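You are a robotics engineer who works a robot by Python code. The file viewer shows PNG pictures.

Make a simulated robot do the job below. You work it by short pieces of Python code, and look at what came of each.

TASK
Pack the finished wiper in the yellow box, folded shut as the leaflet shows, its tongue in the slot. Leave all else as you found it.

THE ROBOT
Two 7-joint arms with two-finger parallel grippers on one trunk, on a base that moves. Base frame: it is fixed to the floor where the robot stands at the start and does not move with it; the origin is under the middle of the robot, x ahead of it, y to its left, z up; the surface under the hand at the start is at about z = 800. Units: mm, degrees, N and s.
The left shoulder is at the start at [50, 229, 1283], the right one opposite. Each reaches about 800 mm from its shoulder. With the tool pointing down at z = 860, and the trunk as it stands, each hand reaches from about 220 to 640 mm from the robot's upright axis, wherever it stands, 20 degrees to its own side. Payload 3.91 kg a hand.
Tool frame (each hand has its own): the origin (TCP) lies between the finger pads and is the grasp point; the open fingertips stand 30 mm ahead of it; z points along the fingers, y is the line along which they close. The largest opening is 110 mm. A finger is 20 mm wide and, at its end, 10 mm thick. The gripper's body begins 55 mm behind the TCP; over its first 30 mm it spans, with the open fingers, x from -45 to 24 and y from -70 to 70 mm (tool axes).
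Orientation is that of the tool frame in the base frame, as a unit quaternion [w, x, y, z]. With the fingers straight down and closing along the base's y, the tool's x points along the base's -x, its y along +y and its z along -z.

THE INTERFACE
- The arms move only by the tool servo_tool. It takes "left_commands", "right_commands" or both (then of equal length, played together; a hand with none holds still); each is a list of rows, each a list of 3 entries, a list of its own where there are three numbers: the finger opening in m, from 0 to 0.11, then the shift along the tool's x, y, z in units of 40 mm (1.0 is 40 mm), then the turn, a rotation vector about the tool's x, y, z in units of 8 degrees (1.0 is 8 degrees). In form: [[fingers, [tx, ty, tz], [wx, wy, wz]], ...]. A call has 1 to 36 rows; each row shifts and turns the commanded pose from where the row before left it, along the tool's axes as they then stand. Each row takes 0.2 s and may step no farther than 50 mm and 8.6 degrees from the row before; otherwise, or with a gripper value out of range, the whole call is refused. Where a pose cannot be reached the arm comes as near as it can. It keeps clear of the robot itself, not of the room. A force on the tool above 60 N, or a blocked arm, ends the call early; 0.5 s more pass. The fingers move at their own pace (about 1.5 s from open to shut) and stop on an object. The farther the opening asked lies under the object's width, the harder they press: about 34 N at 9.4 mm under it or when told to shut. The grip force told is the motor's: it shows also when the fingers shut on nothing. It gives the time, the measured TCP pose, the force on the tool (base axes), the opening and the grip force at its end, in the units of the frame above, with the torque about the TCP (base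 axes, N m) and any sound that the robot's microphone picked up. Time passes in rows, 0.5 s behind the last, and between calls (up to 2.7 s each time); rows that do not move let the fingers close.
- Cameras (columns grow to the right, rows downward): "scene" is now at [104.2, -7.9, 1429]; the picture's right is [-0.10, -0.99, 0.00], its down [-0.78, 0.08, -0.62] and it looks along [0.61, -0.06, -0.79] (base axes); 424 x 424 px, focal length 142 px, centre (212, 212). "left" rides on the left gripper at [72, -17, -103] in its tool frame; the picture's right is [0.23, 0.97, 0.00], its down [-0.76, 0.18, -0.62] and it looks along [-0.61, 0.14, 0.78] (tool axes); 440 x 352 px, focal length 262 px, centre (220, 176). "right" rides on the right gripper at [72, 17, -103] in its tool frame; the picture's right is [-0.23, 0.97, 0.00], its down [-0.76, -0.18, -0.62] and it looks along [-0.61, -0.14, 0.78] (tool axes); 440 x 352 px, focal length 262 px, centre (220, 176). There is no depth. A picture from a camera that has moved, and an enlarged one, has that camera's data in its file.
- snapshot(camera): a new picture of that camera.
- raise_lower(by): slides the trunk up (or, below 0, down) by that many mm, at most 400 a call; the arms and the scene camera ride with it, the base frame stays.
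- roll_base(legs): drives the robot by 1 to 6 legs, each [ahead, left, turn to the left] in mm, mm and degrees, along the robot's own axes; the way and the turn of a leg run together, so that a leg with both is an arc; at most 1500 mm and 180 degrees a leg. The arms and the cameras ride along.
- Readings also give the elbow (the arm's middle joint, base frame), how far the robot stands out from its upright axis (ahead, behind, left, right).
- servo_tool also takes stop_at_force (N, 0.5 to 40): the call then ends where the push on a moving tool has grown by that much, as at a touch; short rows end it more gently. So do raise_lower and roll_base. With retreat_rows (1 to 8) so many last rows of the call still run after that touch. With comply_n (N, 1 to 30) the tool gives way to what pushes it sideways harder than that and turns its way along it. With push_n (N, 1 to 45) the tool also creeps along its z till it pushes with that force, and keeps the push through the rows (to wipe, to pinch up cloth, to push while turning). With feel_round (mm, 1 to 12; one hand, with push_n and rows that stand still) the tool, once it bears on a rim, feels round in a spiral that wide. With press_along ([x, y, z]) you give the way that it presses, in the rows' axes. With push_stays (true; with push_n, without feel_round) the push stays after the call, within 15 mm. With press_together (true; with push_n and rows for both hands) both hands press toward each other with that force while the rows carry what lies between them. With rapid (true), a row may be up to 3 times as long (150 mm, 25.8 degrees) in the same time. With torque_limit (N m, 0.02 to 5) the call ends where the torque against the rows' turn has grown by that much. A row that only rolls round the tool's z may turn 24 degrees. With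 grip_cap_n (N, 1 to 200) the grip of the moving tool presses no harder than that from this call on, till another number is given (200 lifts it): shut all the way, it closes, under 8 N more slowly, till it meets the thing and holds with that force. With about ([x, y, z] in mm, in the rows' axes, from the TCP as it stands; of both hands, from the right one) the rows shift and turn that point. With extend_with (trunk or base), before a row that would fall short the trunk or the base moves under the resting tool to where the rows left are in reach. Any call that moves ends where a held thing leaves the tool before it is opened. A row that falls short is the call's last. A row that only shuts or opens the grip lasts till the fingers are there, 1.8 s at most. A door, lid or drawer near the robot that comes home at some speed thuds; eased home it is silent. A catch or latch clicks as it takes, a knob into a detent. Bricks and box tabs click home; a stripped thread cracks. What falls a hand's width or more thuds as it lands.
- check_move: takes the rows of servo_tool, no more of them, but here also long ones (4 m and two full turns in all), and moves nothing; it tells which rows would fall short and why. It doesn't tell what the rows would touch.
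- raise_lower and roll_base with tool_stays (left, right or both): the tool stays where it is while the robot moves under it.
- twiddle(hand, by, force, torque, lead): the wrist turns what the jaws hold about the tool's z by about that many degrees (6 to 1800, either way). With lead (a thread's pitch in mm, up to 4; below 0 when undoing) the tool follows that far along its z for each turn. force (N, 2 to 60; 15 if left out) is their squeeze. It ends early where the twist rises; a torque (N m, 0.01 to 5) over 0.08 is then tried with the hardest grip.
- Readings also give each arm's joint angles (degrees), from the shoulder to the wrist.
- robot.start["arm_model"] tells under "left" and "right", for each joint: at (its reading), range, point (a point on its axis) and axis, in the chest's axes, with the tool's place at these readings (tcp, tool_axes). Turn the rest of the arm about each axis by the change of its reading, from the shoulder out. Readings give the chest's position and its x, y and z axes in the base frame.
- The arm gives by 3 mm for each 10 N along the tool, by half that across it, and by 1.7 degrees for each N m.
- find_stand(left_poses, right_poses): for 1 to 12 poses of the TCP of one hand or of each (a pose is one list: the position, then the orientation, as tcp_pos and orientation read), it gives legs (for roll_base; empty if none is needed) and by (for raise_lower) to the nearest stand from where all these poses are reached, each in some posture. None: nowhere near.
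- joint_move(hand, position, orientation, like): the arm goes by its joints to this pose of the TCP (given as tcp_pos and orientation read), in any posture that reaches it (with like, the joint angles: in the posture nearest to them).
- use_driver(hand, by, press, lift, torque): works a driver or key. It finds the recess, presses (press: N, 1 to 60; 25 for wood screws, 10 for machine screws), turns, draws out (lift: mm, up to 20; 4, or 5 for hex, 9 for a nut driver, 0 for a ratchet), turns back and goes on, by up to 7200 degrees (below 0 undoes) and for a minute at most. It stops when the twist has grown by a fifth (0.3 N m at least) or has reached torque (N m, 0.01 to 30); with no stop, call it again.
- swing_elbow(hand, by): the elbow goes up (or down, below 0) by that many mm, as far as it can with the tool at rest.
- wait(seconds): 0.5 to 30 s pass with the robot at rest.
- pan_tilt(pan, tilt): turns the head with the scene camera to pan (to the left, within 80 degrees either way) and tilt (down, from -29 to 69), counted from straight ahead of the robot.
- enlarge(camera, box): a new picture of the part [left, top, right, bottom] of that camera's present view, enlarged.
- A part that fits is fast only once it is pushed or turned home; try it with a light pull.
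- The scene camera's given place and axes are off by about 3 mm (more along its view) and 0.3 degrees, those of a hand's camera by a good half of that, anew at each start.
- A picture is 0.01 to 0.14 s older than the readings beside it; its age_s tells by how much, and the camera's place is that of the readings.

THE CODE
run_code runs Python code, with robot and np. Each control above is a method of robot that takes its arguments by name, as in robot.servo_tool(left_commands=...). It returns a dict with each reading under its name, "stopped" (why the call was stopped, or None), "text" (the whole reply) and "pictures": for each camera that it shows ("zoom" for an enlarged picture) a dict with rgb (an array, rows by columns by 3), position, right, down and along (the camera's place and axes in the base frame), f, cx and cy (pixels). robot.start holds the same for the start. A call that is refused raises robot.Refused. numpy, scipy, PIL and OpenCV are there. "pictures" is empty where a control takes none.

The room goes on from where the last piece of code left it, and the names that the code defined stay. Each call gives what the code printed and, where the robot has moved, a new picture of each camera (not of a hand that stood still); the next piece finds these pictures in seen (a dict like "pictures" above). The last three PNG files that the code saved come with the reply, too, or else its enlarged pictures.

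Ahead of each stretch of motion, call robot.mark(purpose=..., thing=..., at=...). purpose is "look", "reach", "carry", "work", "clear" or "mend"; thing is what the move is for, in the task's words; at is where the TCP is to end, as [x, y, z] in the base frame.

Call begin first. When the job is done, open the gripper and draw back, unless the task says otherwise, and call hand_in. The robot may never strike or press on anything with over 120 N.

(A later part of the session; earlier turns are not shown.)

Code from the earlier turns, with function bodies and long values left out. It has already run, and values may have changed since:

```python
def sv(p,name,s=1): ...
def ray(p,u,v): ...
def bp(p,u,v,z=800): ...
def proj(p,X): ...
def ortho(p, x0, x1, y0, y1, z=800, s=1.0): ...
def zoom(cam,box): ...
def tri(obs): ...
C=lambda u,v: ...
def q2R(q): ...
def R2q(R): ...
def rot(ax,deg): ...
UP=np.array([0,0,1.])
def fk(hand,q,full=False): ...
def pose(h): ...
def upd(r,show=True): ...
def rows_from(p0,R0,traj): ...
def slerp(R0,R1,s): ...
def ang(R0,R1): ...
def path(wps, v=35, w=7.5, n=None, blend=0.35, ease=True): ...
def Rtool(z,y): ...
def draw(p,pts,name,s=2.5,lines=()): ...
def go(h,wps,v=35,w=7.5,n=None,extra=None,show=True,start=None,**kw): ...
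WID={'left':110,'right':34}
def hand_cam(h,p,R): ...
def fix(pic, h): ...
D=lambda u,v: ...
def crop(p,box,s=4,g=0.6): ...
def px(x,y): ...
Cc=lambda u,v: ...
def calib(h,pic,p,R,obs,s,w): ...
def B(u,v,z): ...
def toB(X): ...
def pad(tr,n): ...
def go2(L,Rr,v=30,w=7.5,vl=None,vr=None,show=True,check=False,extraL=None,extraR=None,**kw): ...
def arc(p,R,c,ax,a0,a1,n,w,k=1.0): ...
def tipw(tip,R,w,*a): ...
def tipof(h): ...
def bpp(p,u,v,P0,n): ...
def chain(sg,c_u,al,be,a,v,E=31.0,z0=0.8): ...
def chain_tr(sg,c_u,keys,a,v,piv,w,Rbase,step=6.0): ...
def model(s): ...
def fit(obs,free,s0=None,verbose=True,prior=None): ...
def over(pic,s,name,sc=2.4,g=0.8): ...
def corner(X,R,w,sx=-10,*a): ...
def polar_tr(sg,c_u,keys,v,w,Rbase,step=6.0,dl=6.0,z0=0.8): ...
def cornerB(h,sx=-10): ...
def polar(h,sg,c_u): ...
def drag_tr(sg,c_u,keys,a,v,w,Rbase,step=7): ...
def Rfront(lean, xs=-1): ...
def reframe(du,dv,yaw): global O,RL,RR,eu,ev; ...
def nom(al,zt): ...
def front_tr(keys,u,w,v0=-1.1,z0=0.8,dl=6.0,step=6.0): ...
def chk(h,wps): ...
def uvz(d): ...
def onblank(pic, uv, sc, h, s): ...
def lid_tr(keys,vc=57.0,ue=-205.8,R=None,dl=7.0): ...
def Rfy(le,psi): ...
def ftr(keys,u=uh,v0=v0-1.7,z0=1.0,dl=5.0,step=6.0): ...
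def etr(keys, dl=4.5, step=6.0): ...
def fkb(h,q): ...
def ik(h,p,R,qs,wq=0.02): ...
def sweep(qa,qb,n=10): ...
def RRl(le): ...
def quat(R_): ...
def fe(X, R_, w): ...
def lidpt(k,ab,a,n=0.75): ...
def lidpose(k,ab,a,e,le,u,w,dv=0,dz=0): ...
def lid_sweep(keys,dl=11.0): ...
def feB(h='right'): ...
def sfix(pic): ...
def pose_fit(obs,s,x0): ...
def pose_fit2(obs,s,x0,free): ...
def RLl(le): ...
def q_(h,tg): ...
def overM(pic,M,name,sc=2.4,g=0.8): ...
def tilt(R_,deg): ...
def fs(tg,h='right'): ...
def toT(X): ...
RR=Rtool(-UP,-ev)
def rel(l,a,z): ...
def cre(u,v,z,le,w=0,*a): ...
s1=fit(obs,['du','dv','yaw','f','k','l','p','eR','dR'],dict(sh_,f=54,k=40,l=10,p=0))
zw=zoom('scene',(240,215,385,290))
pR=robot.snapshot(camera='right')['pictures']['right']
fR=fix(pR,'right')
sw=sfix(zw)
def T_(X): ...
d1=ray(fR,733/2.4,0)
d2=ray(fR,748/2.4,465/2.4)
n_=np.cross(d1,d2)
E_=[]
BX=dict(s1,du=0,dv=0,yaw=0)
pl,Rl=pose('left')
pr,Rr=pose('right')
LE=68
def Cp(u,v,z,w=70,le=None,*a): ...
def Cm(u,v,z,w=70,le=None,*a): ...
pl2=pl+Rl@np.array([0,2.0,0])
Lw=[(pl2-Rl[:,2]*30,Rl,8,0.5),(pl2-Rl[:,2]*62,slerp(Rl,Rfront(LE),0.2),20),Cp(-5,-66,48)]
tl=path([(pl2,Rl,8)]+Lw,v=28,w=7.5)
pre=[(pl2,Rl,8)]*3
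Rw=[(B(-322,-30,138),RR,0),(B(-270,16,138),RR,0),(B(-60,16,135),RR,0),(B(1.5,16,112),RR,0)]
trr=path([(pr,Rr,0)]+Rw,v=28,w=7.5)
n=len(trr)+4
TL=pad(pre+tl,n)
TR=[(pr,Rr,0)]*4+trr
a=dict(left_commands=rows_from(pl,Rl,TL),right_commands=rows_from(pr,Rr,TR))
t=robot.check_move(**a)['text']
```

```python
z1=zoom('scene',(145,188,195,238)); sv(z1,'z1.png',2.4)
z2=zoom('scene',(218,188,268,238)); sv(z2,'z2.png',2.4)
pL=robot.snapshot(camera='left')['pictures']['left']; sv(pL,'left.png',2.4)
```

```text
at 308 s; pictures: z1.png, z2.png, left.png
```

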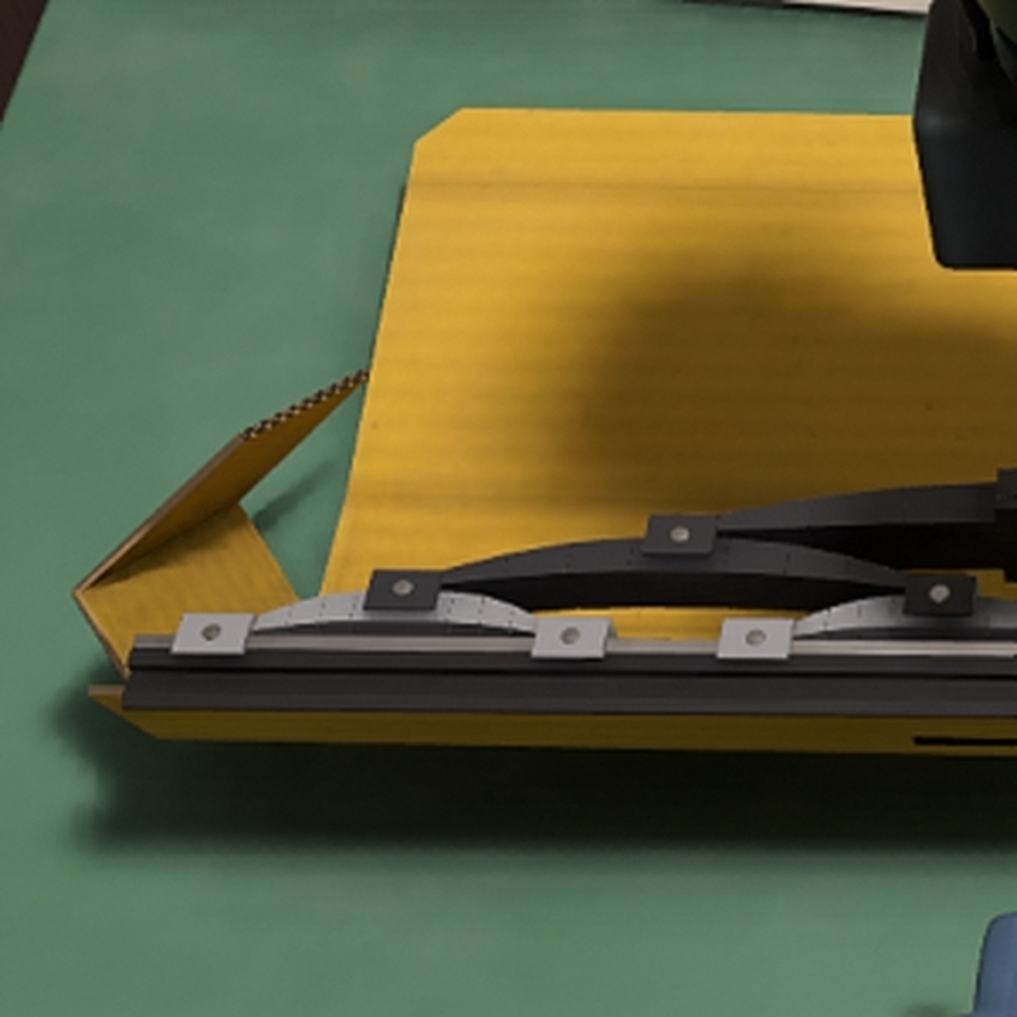

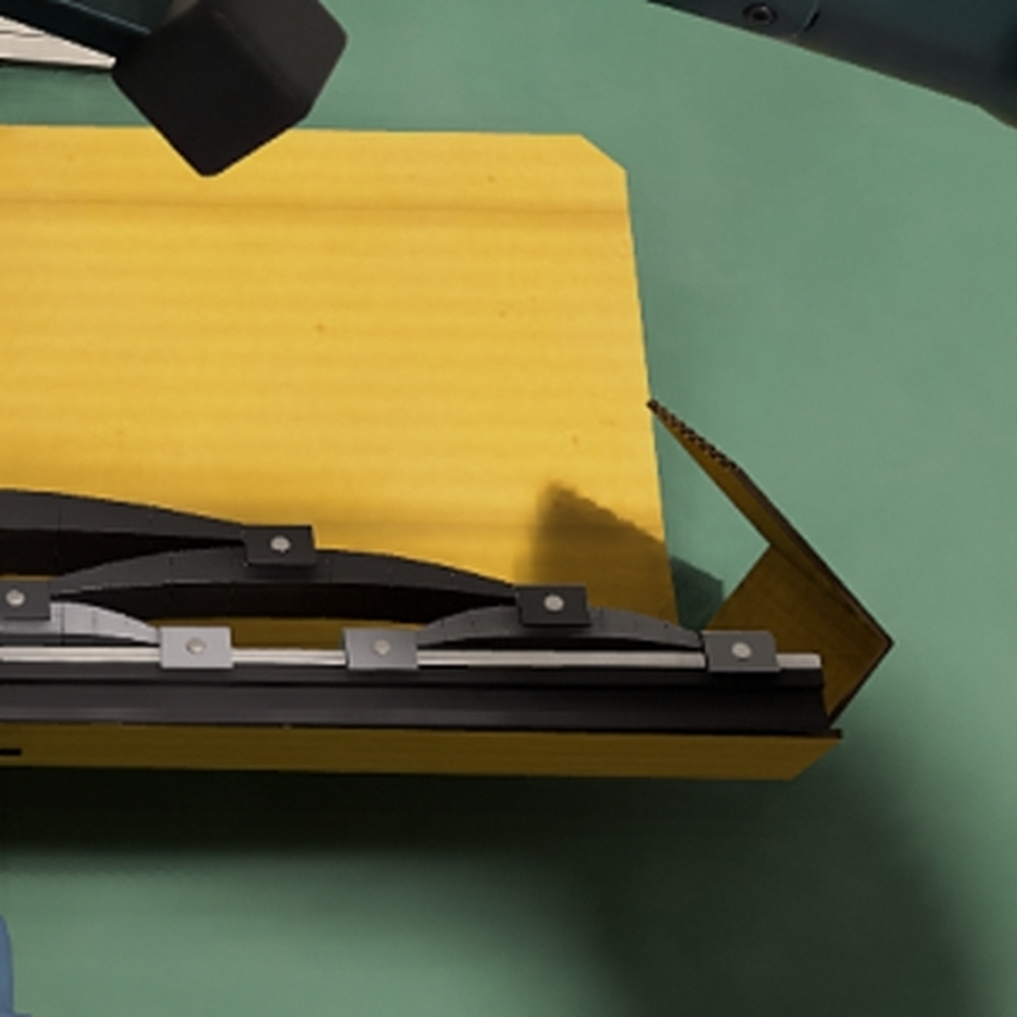

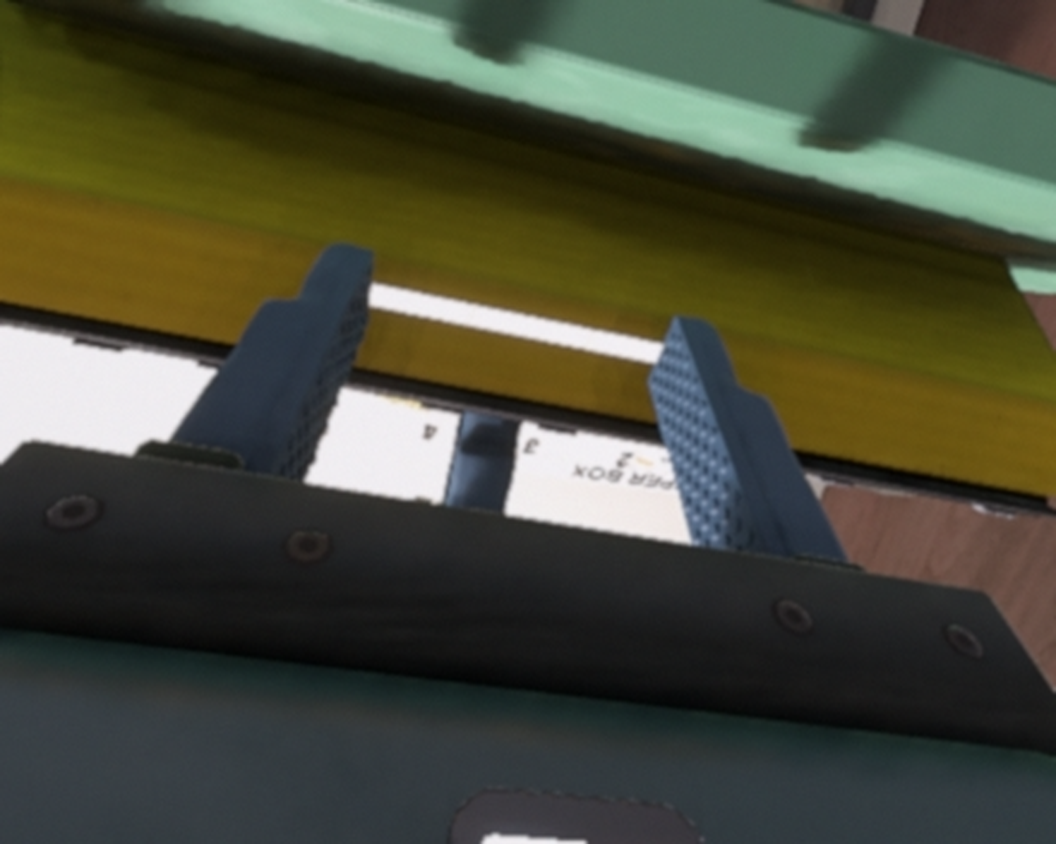

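```python
obs=[(sfix(z1),2.4,{'P0L':(414,146),'P1L':(461,108),'LL':(406,186),'KL':(347,495),'FL':(89,691),'BfL':(157,738),'EfL':(74,595),'EbL':(238,503),'DfL':(241,437),'DbL':(371,372)}),
     (sfix(z2),2.4,{'P0R':(626,170),'P1R':(582,135),'LR':(630,212),'KR':(665,527),'FR':(842,734),'BfR':(794,779),'EfR':(892,643),'EbR':(770,546),'DfR':(740,470),'DbR':(651,402)})]
x,M,ss=pose_fit2(obs,dict(BX,f=50,k=44,l=8,p=5),np.array([0,20,55,-45,0,0]),['eL','dL','eR','dR','f','k','l','p'])
print({k:toB(M[k]) for k in('FL','FR','BfL','BfR','BbL','BbR','KL','KR','DfL','DfR','DbL','DbR','EfL','EfR','P1L','P1R')})
overM(sfix(z1),M,'o1.png');overM(sfix(z2),M,'o2.png')
```

```text
[  2.9 -21.   53.6 -39.1  -0.1   1.1] {'eL': np.float64(64.0), 'dL': np.float64(73.0), 'eR': np.float64(58.0), 'dR': np.float64(75.0), 'f': np.float64(32.0), 'k': np.float64(41.0), 'l': np.float64(10.0), 'p': np.float64(-1.0)} [ 0.2 -0.9  0.6  0.1  0.  -0.  -0.2  0.1 -0.9  0.   0.1 -0.2  0.5  0.5
 -0.1  0.4  0.6 -0.  -0.6 -0.  -0.  -0.  -0.6 -0.2  0.2  0.4 -0.2  0.1
  0.9 -0.2 -0.3 -0.5 -0.3  0.9  0.7  0.4 -0.5 -0.3 -0.2 -0.5]
{'FL': array([209.6, -27.3,  87. ]), 'FR': array([-203.4,  -35.2,   86.5]), 'BfL': array([209.4, -16.3,  54.8]), 'BfR': array([-203.5,  -24.2,   54.4]), 'BbL': array([208.2,  45.5,   4.6]), 'BbR': array([-204.7,   37.6,    4.2]), 'KL': array([207.5,  81.7,   5.7]), 'KR': array([-205.4,   73.8,    5.3]), 'DfL': array([189.5,  25. ,  97. ]), 'DfR': array([-190.5,   18.1,   97.1]), 'DbL': array([188.6,  77.9,  54. ]), 'DbR': array([-191.5,   71. ,   54.1]), 'EfL': array([222.8,   1.8,  76.1]), 'EfR': array([-220.5,   -7.7,   74.4]), 'P1L': array([195.2, 184.9,  27.9]), 'P1R': array([-197.1,  177.4,   27.5])}
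at 308 s; pictures: o1.png, o2.png
```

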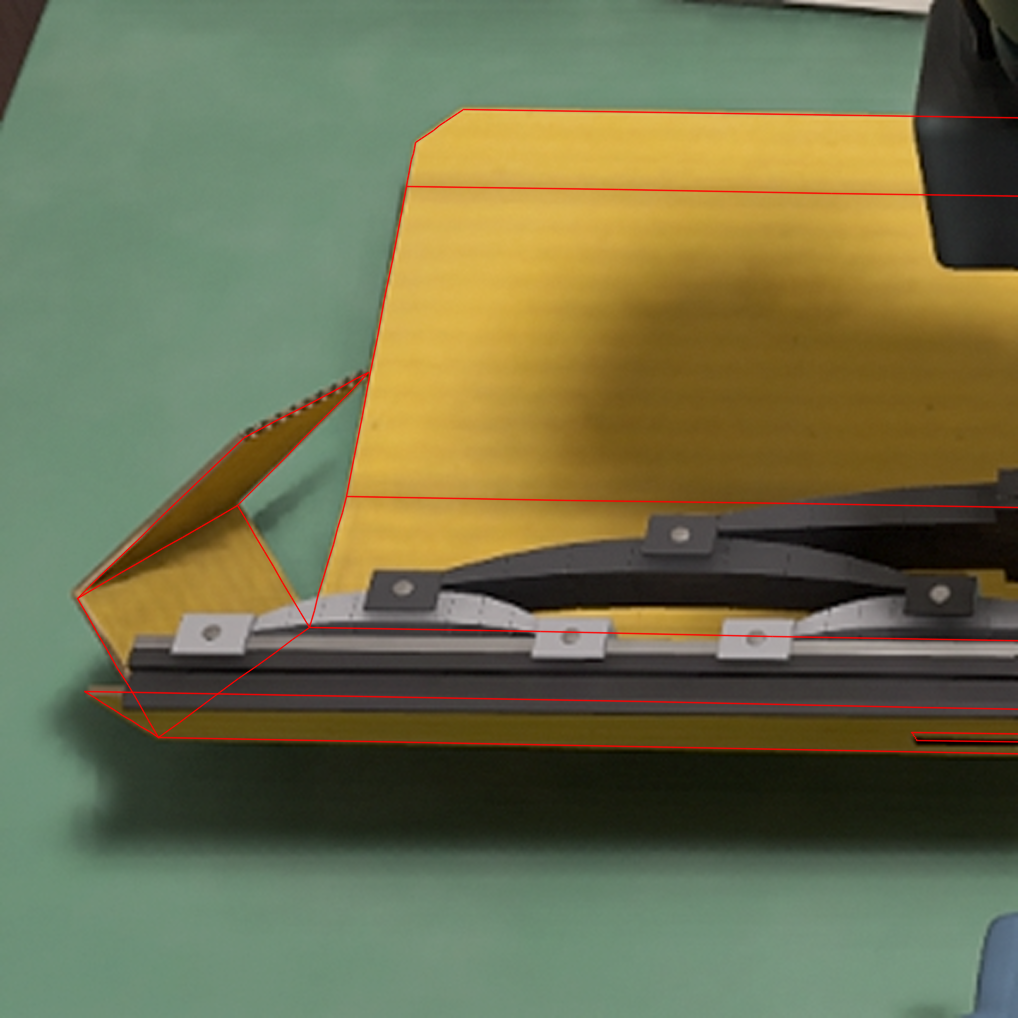

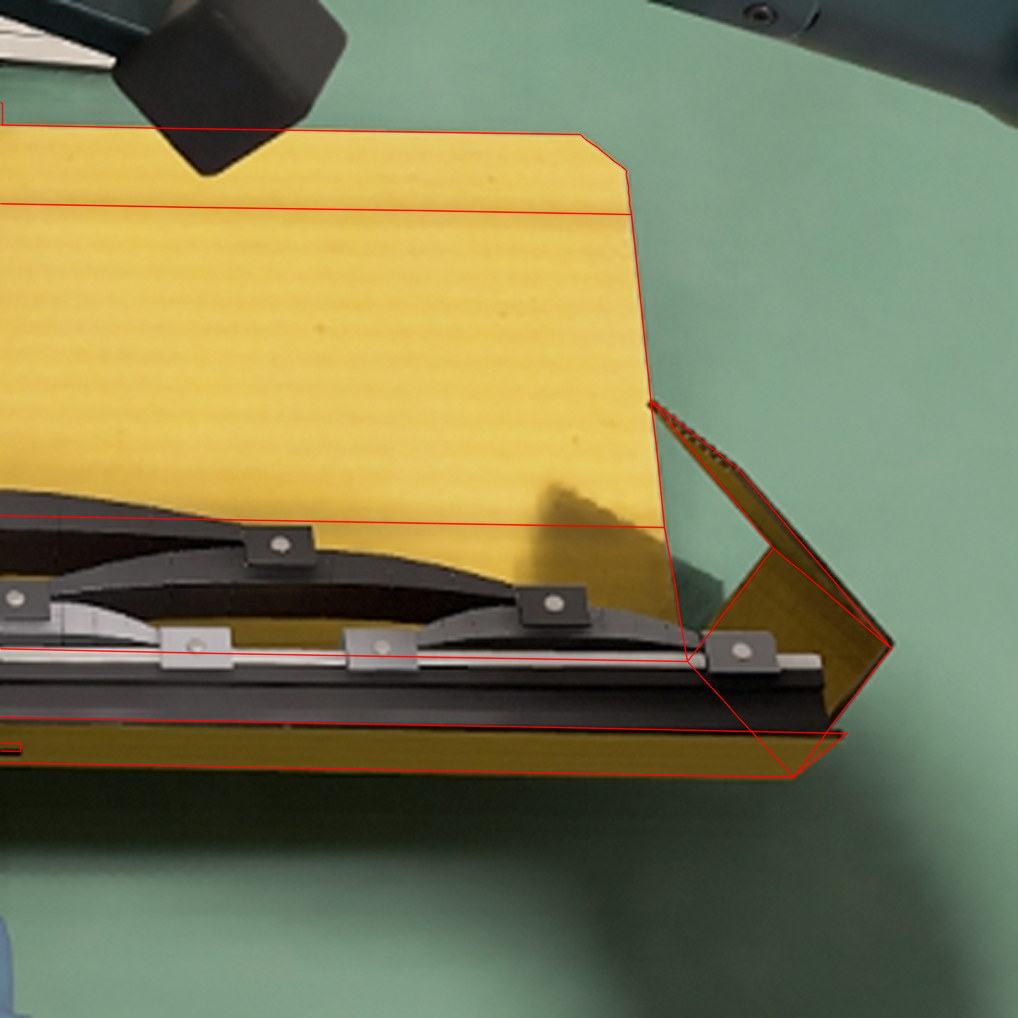

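```python
RY=rot(UP,-1.1)@RR
print(uvz(RY[:,0]), uvz((M['BfL']-M['BfR'])/413*100))
Rw=[(B(3,27,111),RY,0),(B(3,31,95),RY,0),(B(3,31,62),RY,0),(B(3,33,46),RY,0)]
robot.mark(purpose='carry',thing='wiper: into the yellow box',at=[float(x) for x in Rw[-1][0]])
r=go('right',Rw,v=11)
print(toB(pose('right')[0]))
z1=zoom('scene',(145,188,195,238)); sv(z1,'z1.png',2.4)
z2=zoom('scene',(218,188,268,238)); sv(z2,'z2.png',2.4)
```

```text
[-1.   -0.02  0.  ] [99.98  1.92  0.1 ]
t 310.0 stopped: None
  left [819.9, 313.9, 867.2] F [0.6, 0.5, -0.3] M [0.03, 0.01, -0.02] w 70.1 g 0.1 q [44.4, 18.2, -107.7, 119.6, -29.3, -107.4, 99.9]
  right [837.9, 191.4, 846.8] F [-0.1, 0.0, -1.6] M [-0.04, 0.0, -0.03] w 21.7 g 33.0 q [66.5, 6.0, -84.2, 74.1, 67.0, -86.3, -21.1]
  | right joints allow a turn about the tool's z of: [230.0, -150.0]
[ 2.5 31.5 46.8]
at 310 s; pictures: scene, right, z1.png, z2.png
```

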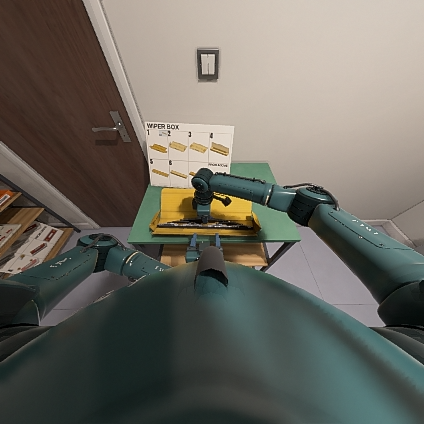

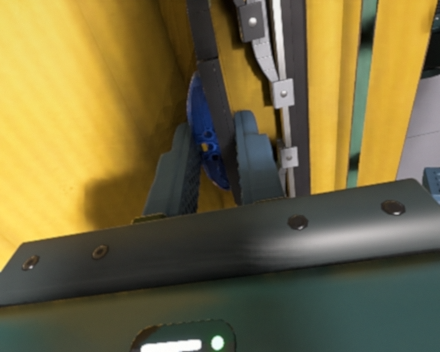

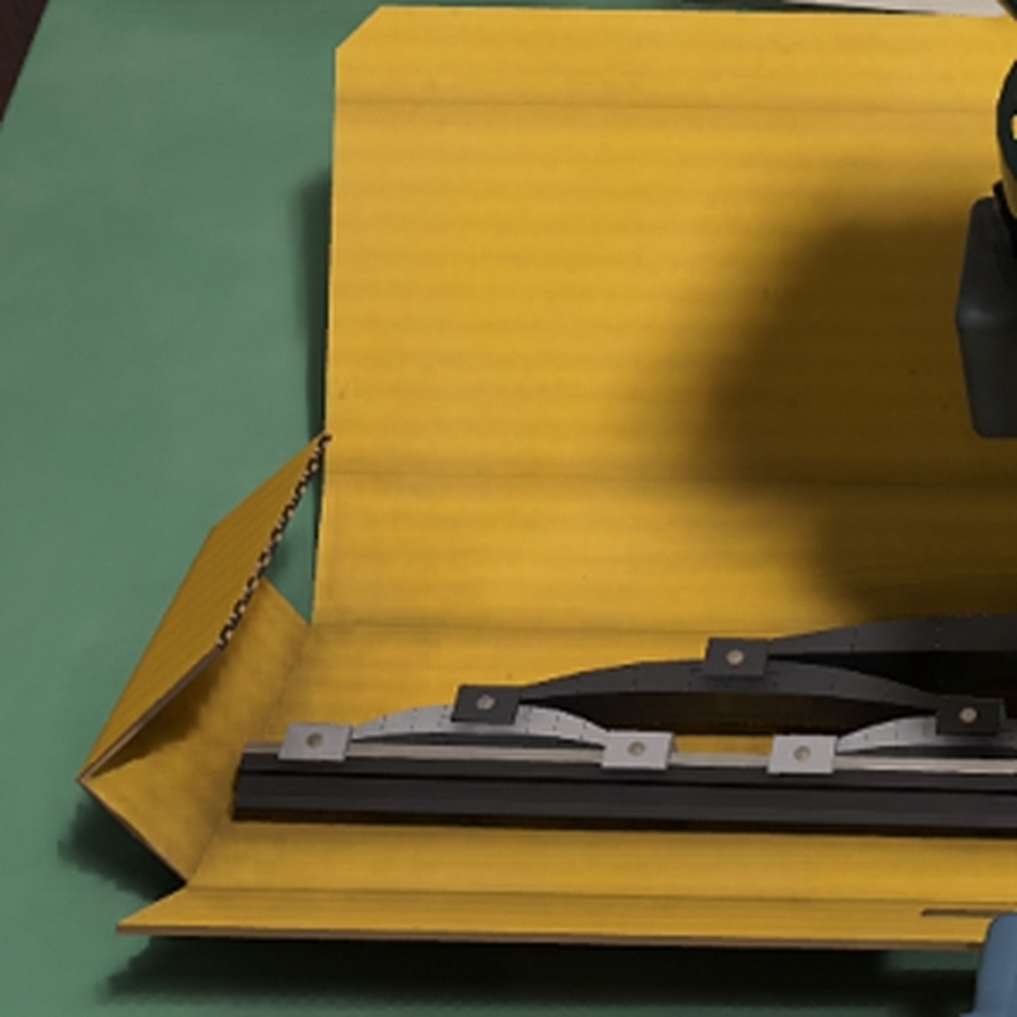

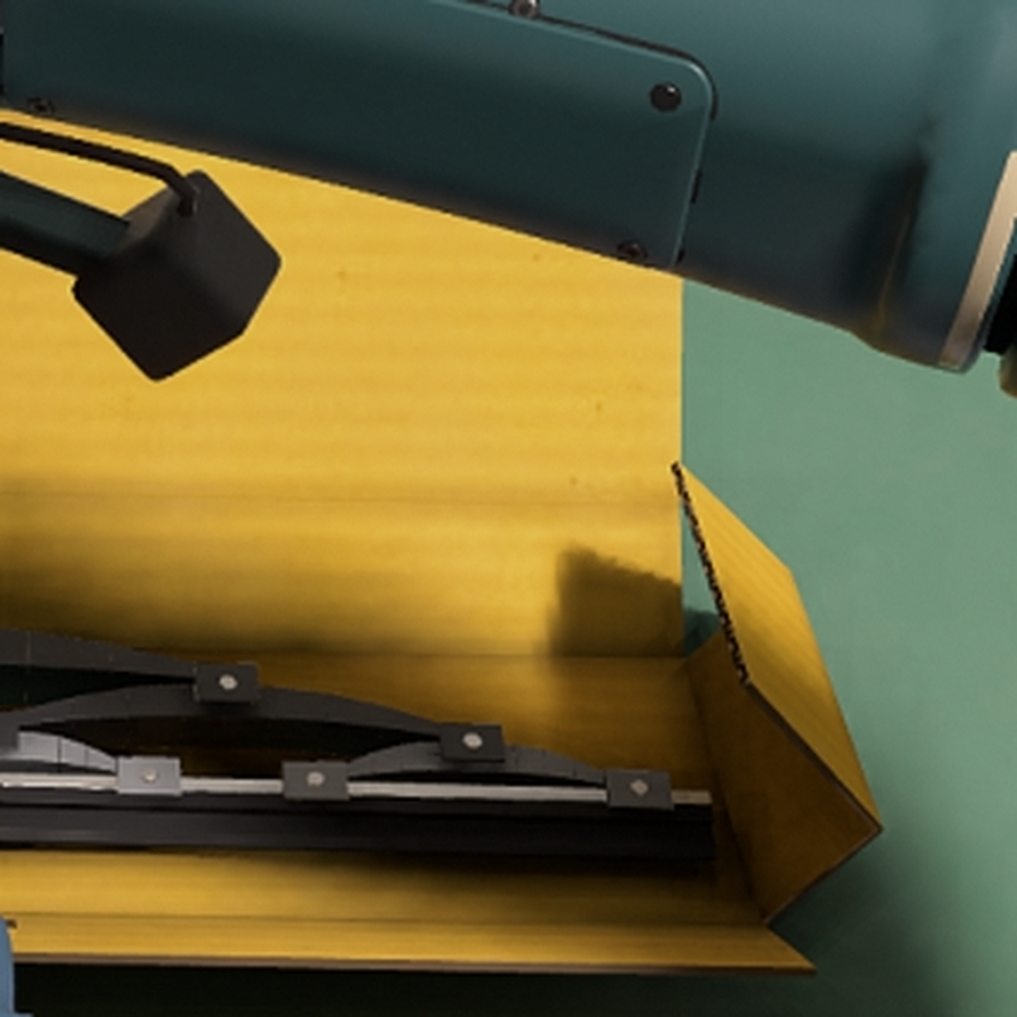

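```python
obs=[(sfix(z1),2.4,{'P0L':(336,50),'P1L':(381,6),'LL':(334,103),'KL':(324,470),'BbL':(313,626),'FL':(118,930),'BfL':(187,884),'EfL':(80,779),'EbL':(213,528),'DfL':(221,648),'DbL':(327,433)}),
     (sfix(z2),2.4,{'KR':(682,504),'BbR':(684,659),'FR':(816,972),'BfR':(766,922),'EfR':(882,829),'EbR':(792,572),'DfR':(746,683),'DbR':(674,464)})]
x,M,ss=pose_fit2(obs,dict(ss),np.array([0,-35,15,-10,0,1]),['eL','dL','eR','dR','f','k','l'])
print({k:toB(M[k]) for k in('FL','FR','BfL','BfR','BbL','BbR','KL','KR','DfL','DfR','DbL','DbR','EfL','EfR','P1L','P1R')})
pr,Rr=pose('right')
for a,zz in(((234,819),z1),((713,860),z2)):
    print(toB(bp(sfix(zz),a[0]/2.4,a[1]/2.4,pr[2]-24)))
```

```text
[  3.4 -35.1  22.3 -14.5   0.    1.1] {'eL': np.float64(62.0), 'dL': np.float64(75.0), 'eR': np.float64(55.0), 'dR': np.float64(79.0), 'f': np.float64(30.0), 'k': np.float64(39.0), 'l': np.float64(13.0)} [ 0.1 -0.7  0.4 -0.6  0.2 -0.2  0.7  0.  -0.5  0.4 -1.   0.1  0.2 -0.1
 -0.1  0.5  0.5  0.8 -0.3 -0.3  0.4  0.2 -0.9 -0.8  0.3  0.2  0.4 -0.1
 -0.1 -0.1  0.2  0.2 -0.5  0.3 -0.1 -0.2  0.   0.1]
{'FL': array([210.3, -55. ,  47.2]), 'FR': array([-202.6,  -62.9,   47.5]), 'BfL': array([209.9, -30.9,  23.3]), 'BfR': array([-203.1,  -38.7,   23.6]), 'BbL': array([208.4,  46.2,   3.3]), 'BbR': array([-204.5,   38.3,    3.6]), 'KL': array([207.8,  79.1,  18.4]), 'KR': array([-205.2,   71.2,   18.7]), 'DfL': array([191.2, -11.1,  78.3]), 'DfR': array([-189.9,  -18.4,   78.2]), 'DbL': array([190. ,  54.9,  61.1]), 'DbR': array([-191.2,   47.6,   61.1]), 'EfL': array([224.5, -23.3,  49.6]), 'EfR': array([-221.1,  -32.4,   48. ]), 'P1L': array([195.9, 163.2,  82.3]), 'P1R': array([-196.4,  155.7,   82.6])}
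[204.5 -15.3  22.8]
[-195.4  -24.1   22.8]
at 310 s; pictures: none, as the robot has not moved
```

```python
Rw=[(B(2.2,42,39.5),RY,0),(B(2,55,38),RY,0),(B(1.8,69,37.5),RY,0)]
robot.mark(purpose='carry',thing='wiper and yellow box: away from the table edge',at=[float(x) for x in Rw[-1][0]])
r=go('right',Rw,v=9)
print(toB(pose('right')[0]))
z1=zoom('scene',(145,183,195,233)); sv(z1,'z1.png',2.4)
z2=zoom('scene',(218,183,268,233)); sv(z2,'z2.png',2.4)
```

```text
t 311.7 stopped: None
  left [819.9, 314.2, 867.3] F [-0.5, -0.9, 0.1] M [-0.02, 0.03, -0.02] w 70.1 g 0.2 q [44.4, 18.2, -107.7, 119.6, -29.3, -107.4, 99.9]
  right [840.1, 154.7, 838.6] F [-0.1, 2.3, 2.3] M [0.03, 0.0, -0.01] w 21.7 g 33.5 q [67.3, 1.7, -83.4, 61.4, 67.5, -84.5, -29.1]
  | right joints allow a turn about the tool's z of: [210.0, -140.0]
[ 1.7 68.2 38.6]
at 312 s; pictures: scene, right, z1.png, z2.png
```

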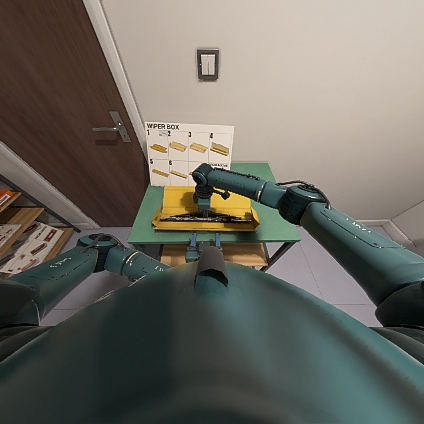

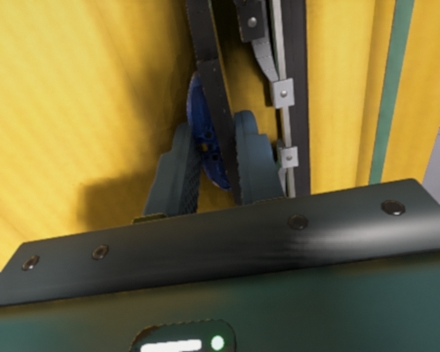

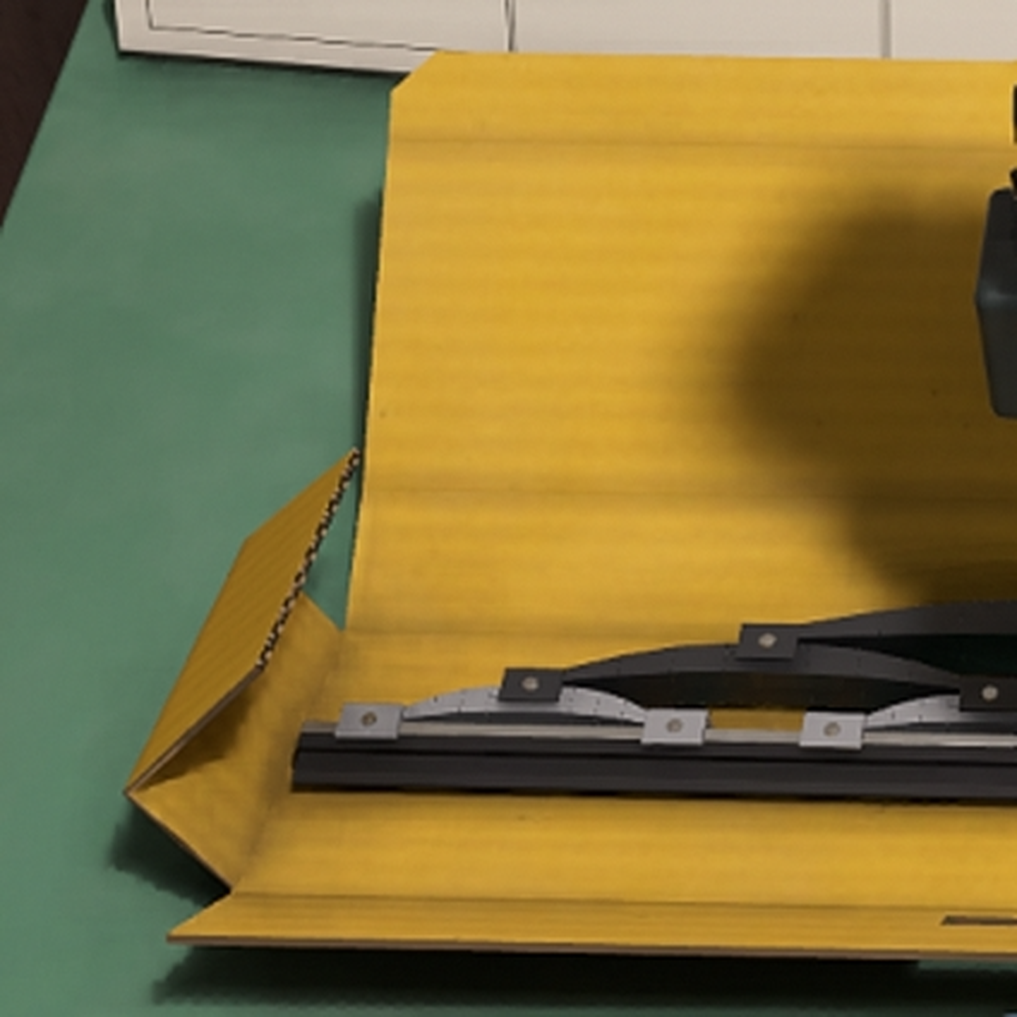

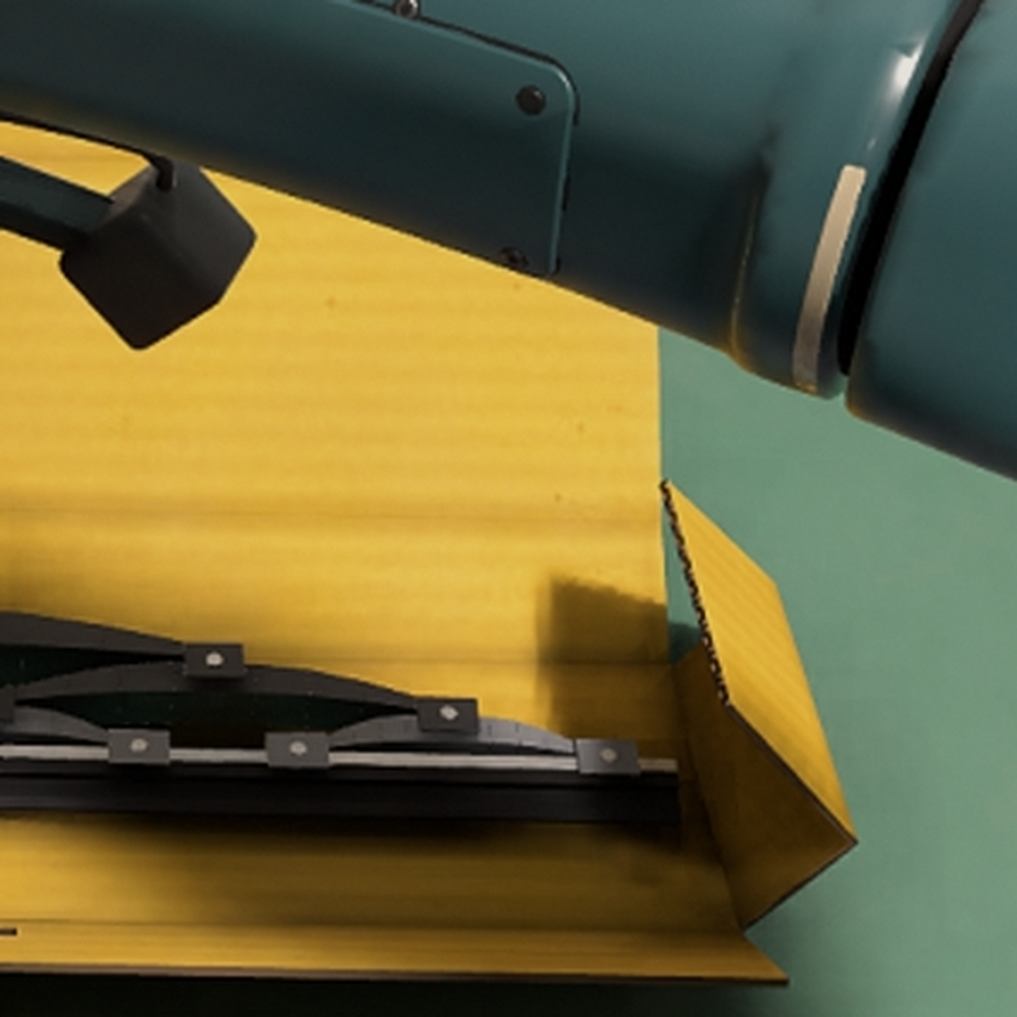

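```python
obs=[(sfix(z1),2.4,{'P0L':(391,93),'P1L':(437,52),'LL':(387,139),'KL':(362,486),'BbL':(346,630),'FL':(167,938),'BfL':(231,893),'EfL':(126,793),'EbL':(246,540),'DfL':(262,668),'DbL':(357,451)}),
     (sfix(z2),2.4,{'KR':(662,521),'BbR':(670,665),'FR':(789,981),'BfR':(744,930),'EfR':(857,843),'EbR':(776,585),'DfR':(729,704),'DbR':(663,482)})]
x,M,ss=pose_fit2(obs,dict(ss),np.array([0,-5,15,-10,0,1]),['eL','dL','eR','dR','f','k','l'])
print({k:toB(M[k]) for k in('FL','FR','BfL','BfR','BbL','BbR','KL','KR','DfL','DfR','DbL','DbR','EfL','EfR','P1L','P1R')})
pr,Rr=pose('right')
for a,zz in(((292,788),z1),((679,822),z2)):
    print(toB(bp(sfix(zz),a[0]/2.4,a[1]/2.4,pr[2]-24)))
```

```text
[  2.   -9.9  17.4 -10.6  -0.2   1. ] {'eL': np.float64(62.0), 'dL': np.float64(75.0), 'eR': np.float64(55.0), 'dR': np.float64(79.0), 'f': np.float64(31.0), 'k': np.float64(28.0), 'l': np.float64(12.0)} [ 0.3 -0.8  0.4 -0.5  0.4  0.4  0.5  0.1 -1.   0.7 -0.7  0.2  0.3 -0.5
  0.   0.4  0.2  0.4 -0.2  0.   0.3 -0.1 -0.7 -0.6  0.2  0.3  0.6 -0.1
 -0.2 -0.2  0.1  0.2 -0.4 -0.  -0.1  0.1  0.2  0.1]
{'FL': array([208.8, -31.3,  41.8]), 'FR': array([-204.1,  -38.9,   40.5]), 'BfL': array([208.4,  -5.9,  19.2]), 'BfR': array([-204.5,  -13.5,   17.9]), 'BbL': array([207. ,  72.3,   4.5]), 'BbR': array([-205.9,   64.7,    3.2]), 'KL': array([206.4, 106.8,  15.3]), 'KR': array([-206.6,   99.3,   14. ]), 'DfL': array([189.5,  10. ,  75.2]), 'DfR': array([-191.6,    3.1,   74. ]), 'DbL': array([188.3,  77.1,  62.6]), 'DbR': array([-192.7,   70.1,   61.4]), 'EfL': array([ 2.23e+02, -2.00e-01,  4.60e+01]), 'EfR': array([-222.5,   -8.8,   42.7]), 'P1L': array([194.2, 198.6,  67.6]), 'P1R': array([-198.1,  191.4,   66.4])}
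[204.   22.8  14.6]
[-196.9   15.    14.6]
at 312 s; pictures: none, as the robot has not moved
```

```python
Rw=[(B(1.8,86,37.5),RY,0),(B(1.8,87,45),RY,0),(B(1.8,76,45.5),RY,0),(B(1.8,75,39),RY,0)]
def Cpy(u,v,z,w,le,psi): return corner(B(u,v,z),rot(UP,psi)@Rfront(le),w,10)
Lw=[Cpy(0,-56,30,90,68,-1.0),Cpy(1,-40,8,108,68,-1.0)]
go2(Lw,Rw,vl=8,vr=6,check=True)
robot.mark(purpose='carry',thing='wiper: onto the floor of the yellow box',at=[float(x) for x in Rw[-1][0]])
r=go2(Lw,Rw,vl=8,vr=6)
print(toB(pose('right')[0]),cornerB('left',10))
z1=zoom('scene',(145,183,195,233)); sv(z1,'z1.png',2.4)
z2=zoom('scene',(218,183,268,233)); sv(z2,'z2.png',2.4)
```

```text
10 every row is in reach
t 314.1 stopped: None
  left [829.4, 285.4, 831.2] F [0.3, -0.6, -0.4] M [-0.03, 0.01, 0.05] w 107.1 g 0.0 q [42.7, 20.8, -106.4, 111.5, -30.7, -96.8, 102.7]
  right [841.4, 147.1, 837.5] F [-0.5, -0.1, -2.2] M [-0.01, 0.0, 0.04] w 21.7 g 33.6 q [67.8, 0.9, -84.0, 59.0, 68.1, -83.3, -30.4]
  | left joints allow a turn about the tool's z of: [320.0, -90.0]
  | right joints allow a turn about the tool's z of: [210.0, -140.0]
[ 2.4 75.9 37.5] [  1.2 -38.8  10.8]
at 314 s; pictures: scene, right, left, z1.png, z2.png
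```

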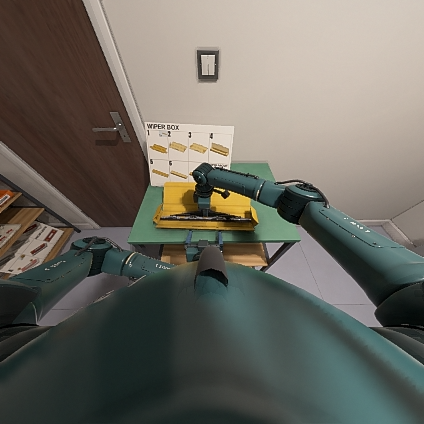

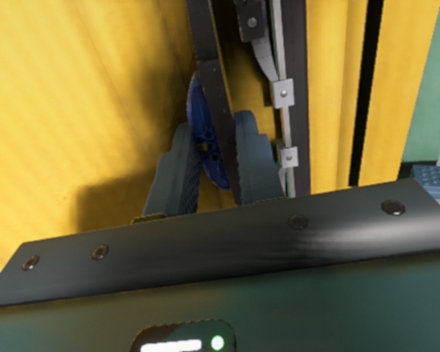

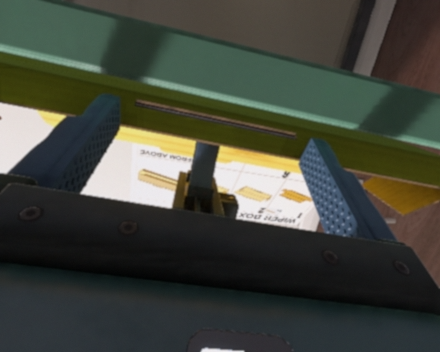

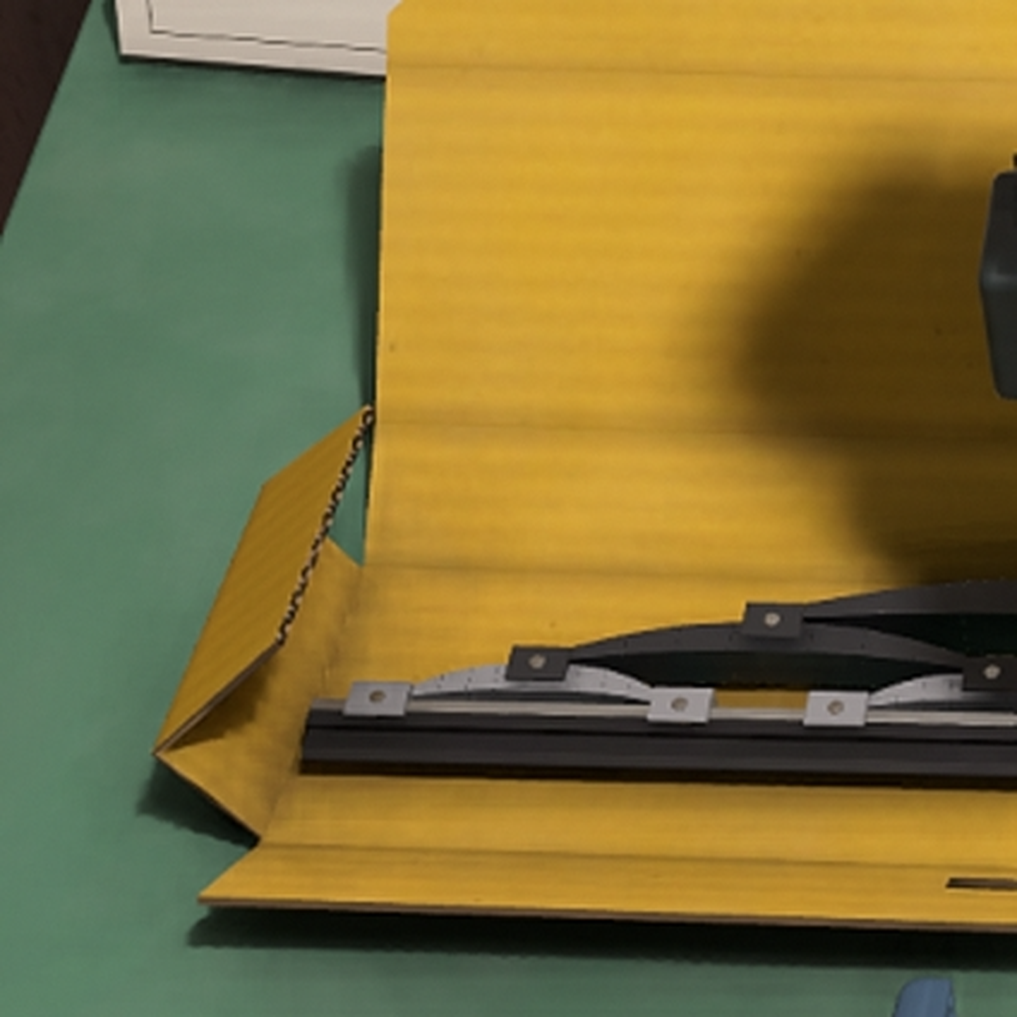

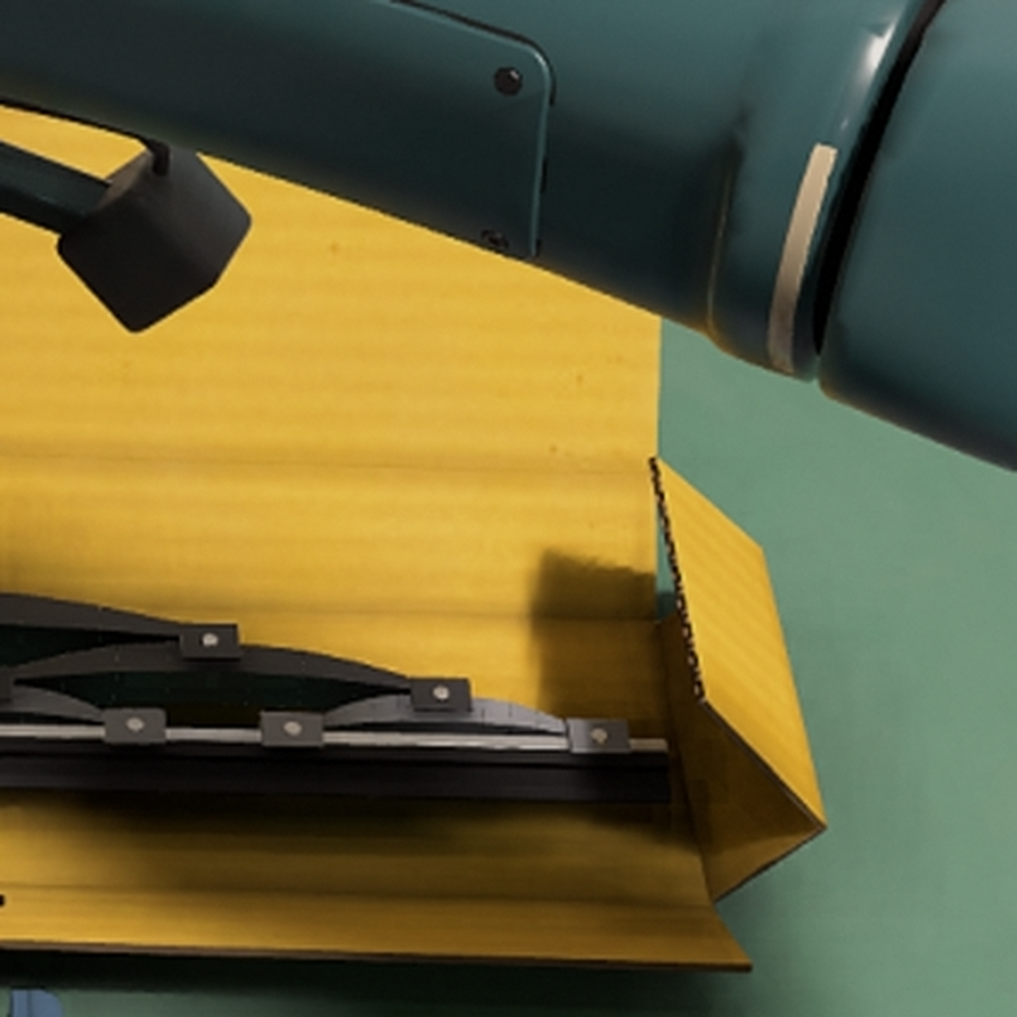

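```python
obs=[(sfix(z1),2.4,{'P0L':(387,16),'LL':(385,66),'KL':(374,421),'BbL':(363,565),'FL':(198,900),'BfL':(259,842),'EfL':(154,752),'EbL':(263,485),'DfL':(279,644),'DbL':(371,407)}),
     (sfix(z2),2.4,{'KR':(657,473),'BbR':(657,622),'FR':(752,968),'BfR':(715,904),'EfR':(827,828),'EbR':(763,548),'DfR':(704,700),'DbR':(654,458)})]
x,M,ss=pose_fit2(obs,dict(ss),np.array([0,5,5,-3,0,1]),['eL','dL','eR','dR','f','k','l'])
print({k:toB(M[k]) for k in('FL','FR','BfL','BfR','BbL','BbR','KL','KR','DfL','DfR','DbL','DbR','EfL','EfR','P1L','P1R')})
pr,Rr=pose('right')
for a,zz in(((300,771),z1),((669,801),z2)):
    print(toB(bp(sfix(zz),a[0]/2.4,a[1]/2.4,pr[2]-24)))
```

```text
[ 3.8  6.   9.5 -4.7 -0.1  2. ] {'eL': np.float64(61.0), 'dL': np.float64(76.0), 'eR': np.float64(55.0), 'dR': np.float64(78.0), 'f': np.float64(31.0), 'k': np.float64(30.0), 'l': np.float64(14.0)} [ 0.2 -0.9  0.3 -0.1  0.9 -0.3 -0.5  0.9 -0.9  0.2  0.1 -0.4 -0.2  0.7
  0.4  0.2  0.1 -0.3 -0.   0.2 -0.6 -0.6  0.3  0.1  0.7 -0.  -0.4 -0.4
  0.   0.2 -0.3  0.4 -0.   0.  -0.  -0.1]
{'FL': array([211.1, -14.4,  30.7]), 'FR': array([-201.7,  -28.7,   30.2]), 'BfL': array([210.1,  13.3,  10.9]), 'BfR': array([-202.6,   -1.1,   10.4]), 'BbL': array([207.4,  92.6,   4.4]), 'BbR': array([-205.4,   78.2,    3.9]), 'KL': array([206.2, 125.3,  19.8]), 'KR': array([-206.5,  110.9,   19.3]), 'DfL': array([191.3,  23. ,  68.2]), 'DfR': array([-189.6,    9.8,   68.1]), 'DbL': array([188.9,  91. ,  62.6]), 'DbR': array([-192. ,   77.7,   62.5]), 'EfL': array([224.8,  16.4,  38. ]), 'EfR': array([-220.5,    0.7,   35.7]), 'P1L': array([193. , 207.4,  86.1]), 'P1R': array([-199.2,  193.7,   85.6])}
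[204.4  29.4  13.5]
[-196.6   22.5   13.5]
at 314 s; pictures: none, as the robot has not moved
```

```python
reframe(3.8,7.7,2.0); BX=dict(ss,du=0,dv=0,yaw=0,roll=0)
pr,Rr=pose('right'); print(toB(pr),uvz(Rr[:,0]))
tr_=[(B(1.0,67.2,36.8),slerp(Rr,RR,0.5),0),(B(1.0,66.5,36),RR,0)]+[(B(1.0,66.5,36),RR,0)]*4
robot.mark(purpose='carry',thing='wiper: set it on the floor of the yellow box',at=[float(x) for x in tr_[-1][0]])
r=upd(robot.servo_tool(right_commands=rows_from(pr,Rr,tr_),push_n=18,push_stays=True))
print(toB(pose('right')[0]),cornerB('left',10))
z1=zoom('scene',(145,183,195,233)); sv(z1,'z1.png',2.4)
z2=zoom('scene',(218,183,268,233)); sv(z2,'z2.png',2.4)
pL=robot.snapshot(camera='left')['pictures']['left']; sv(pL,'left.png',2.4)
```

```text
[ 1.  68.2 37.5] [-1.    0.02  0.  ]
t 315.5 stopped: None
  left [828.1, 284.7, 830.0] F [0.4, 0.0, -0.5] M [-0.01, 0.03, 0.0] w 107.1 g 0.1 q [42.7, 20.8, -106.4, 111.5, -30.7, -96.8, 102.7]
  right [842.1, 146.7, 837.4] F [-3.2, -2.2, 17.0] M [0.03, 0.16, 0.16] w 21.7 g 33.5 q [67.5, 0.7, -84.1, 58.8, 67.3, -82.9, -29.7]
  | right joints allow a turn about the tool's z of: [210.0, -140.0]
[ 1.6 68.7 37.4] [ -5.5 -45.7   9.5]
at 316 s; pictures: scene, z1.png, z2.png, left.png
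```

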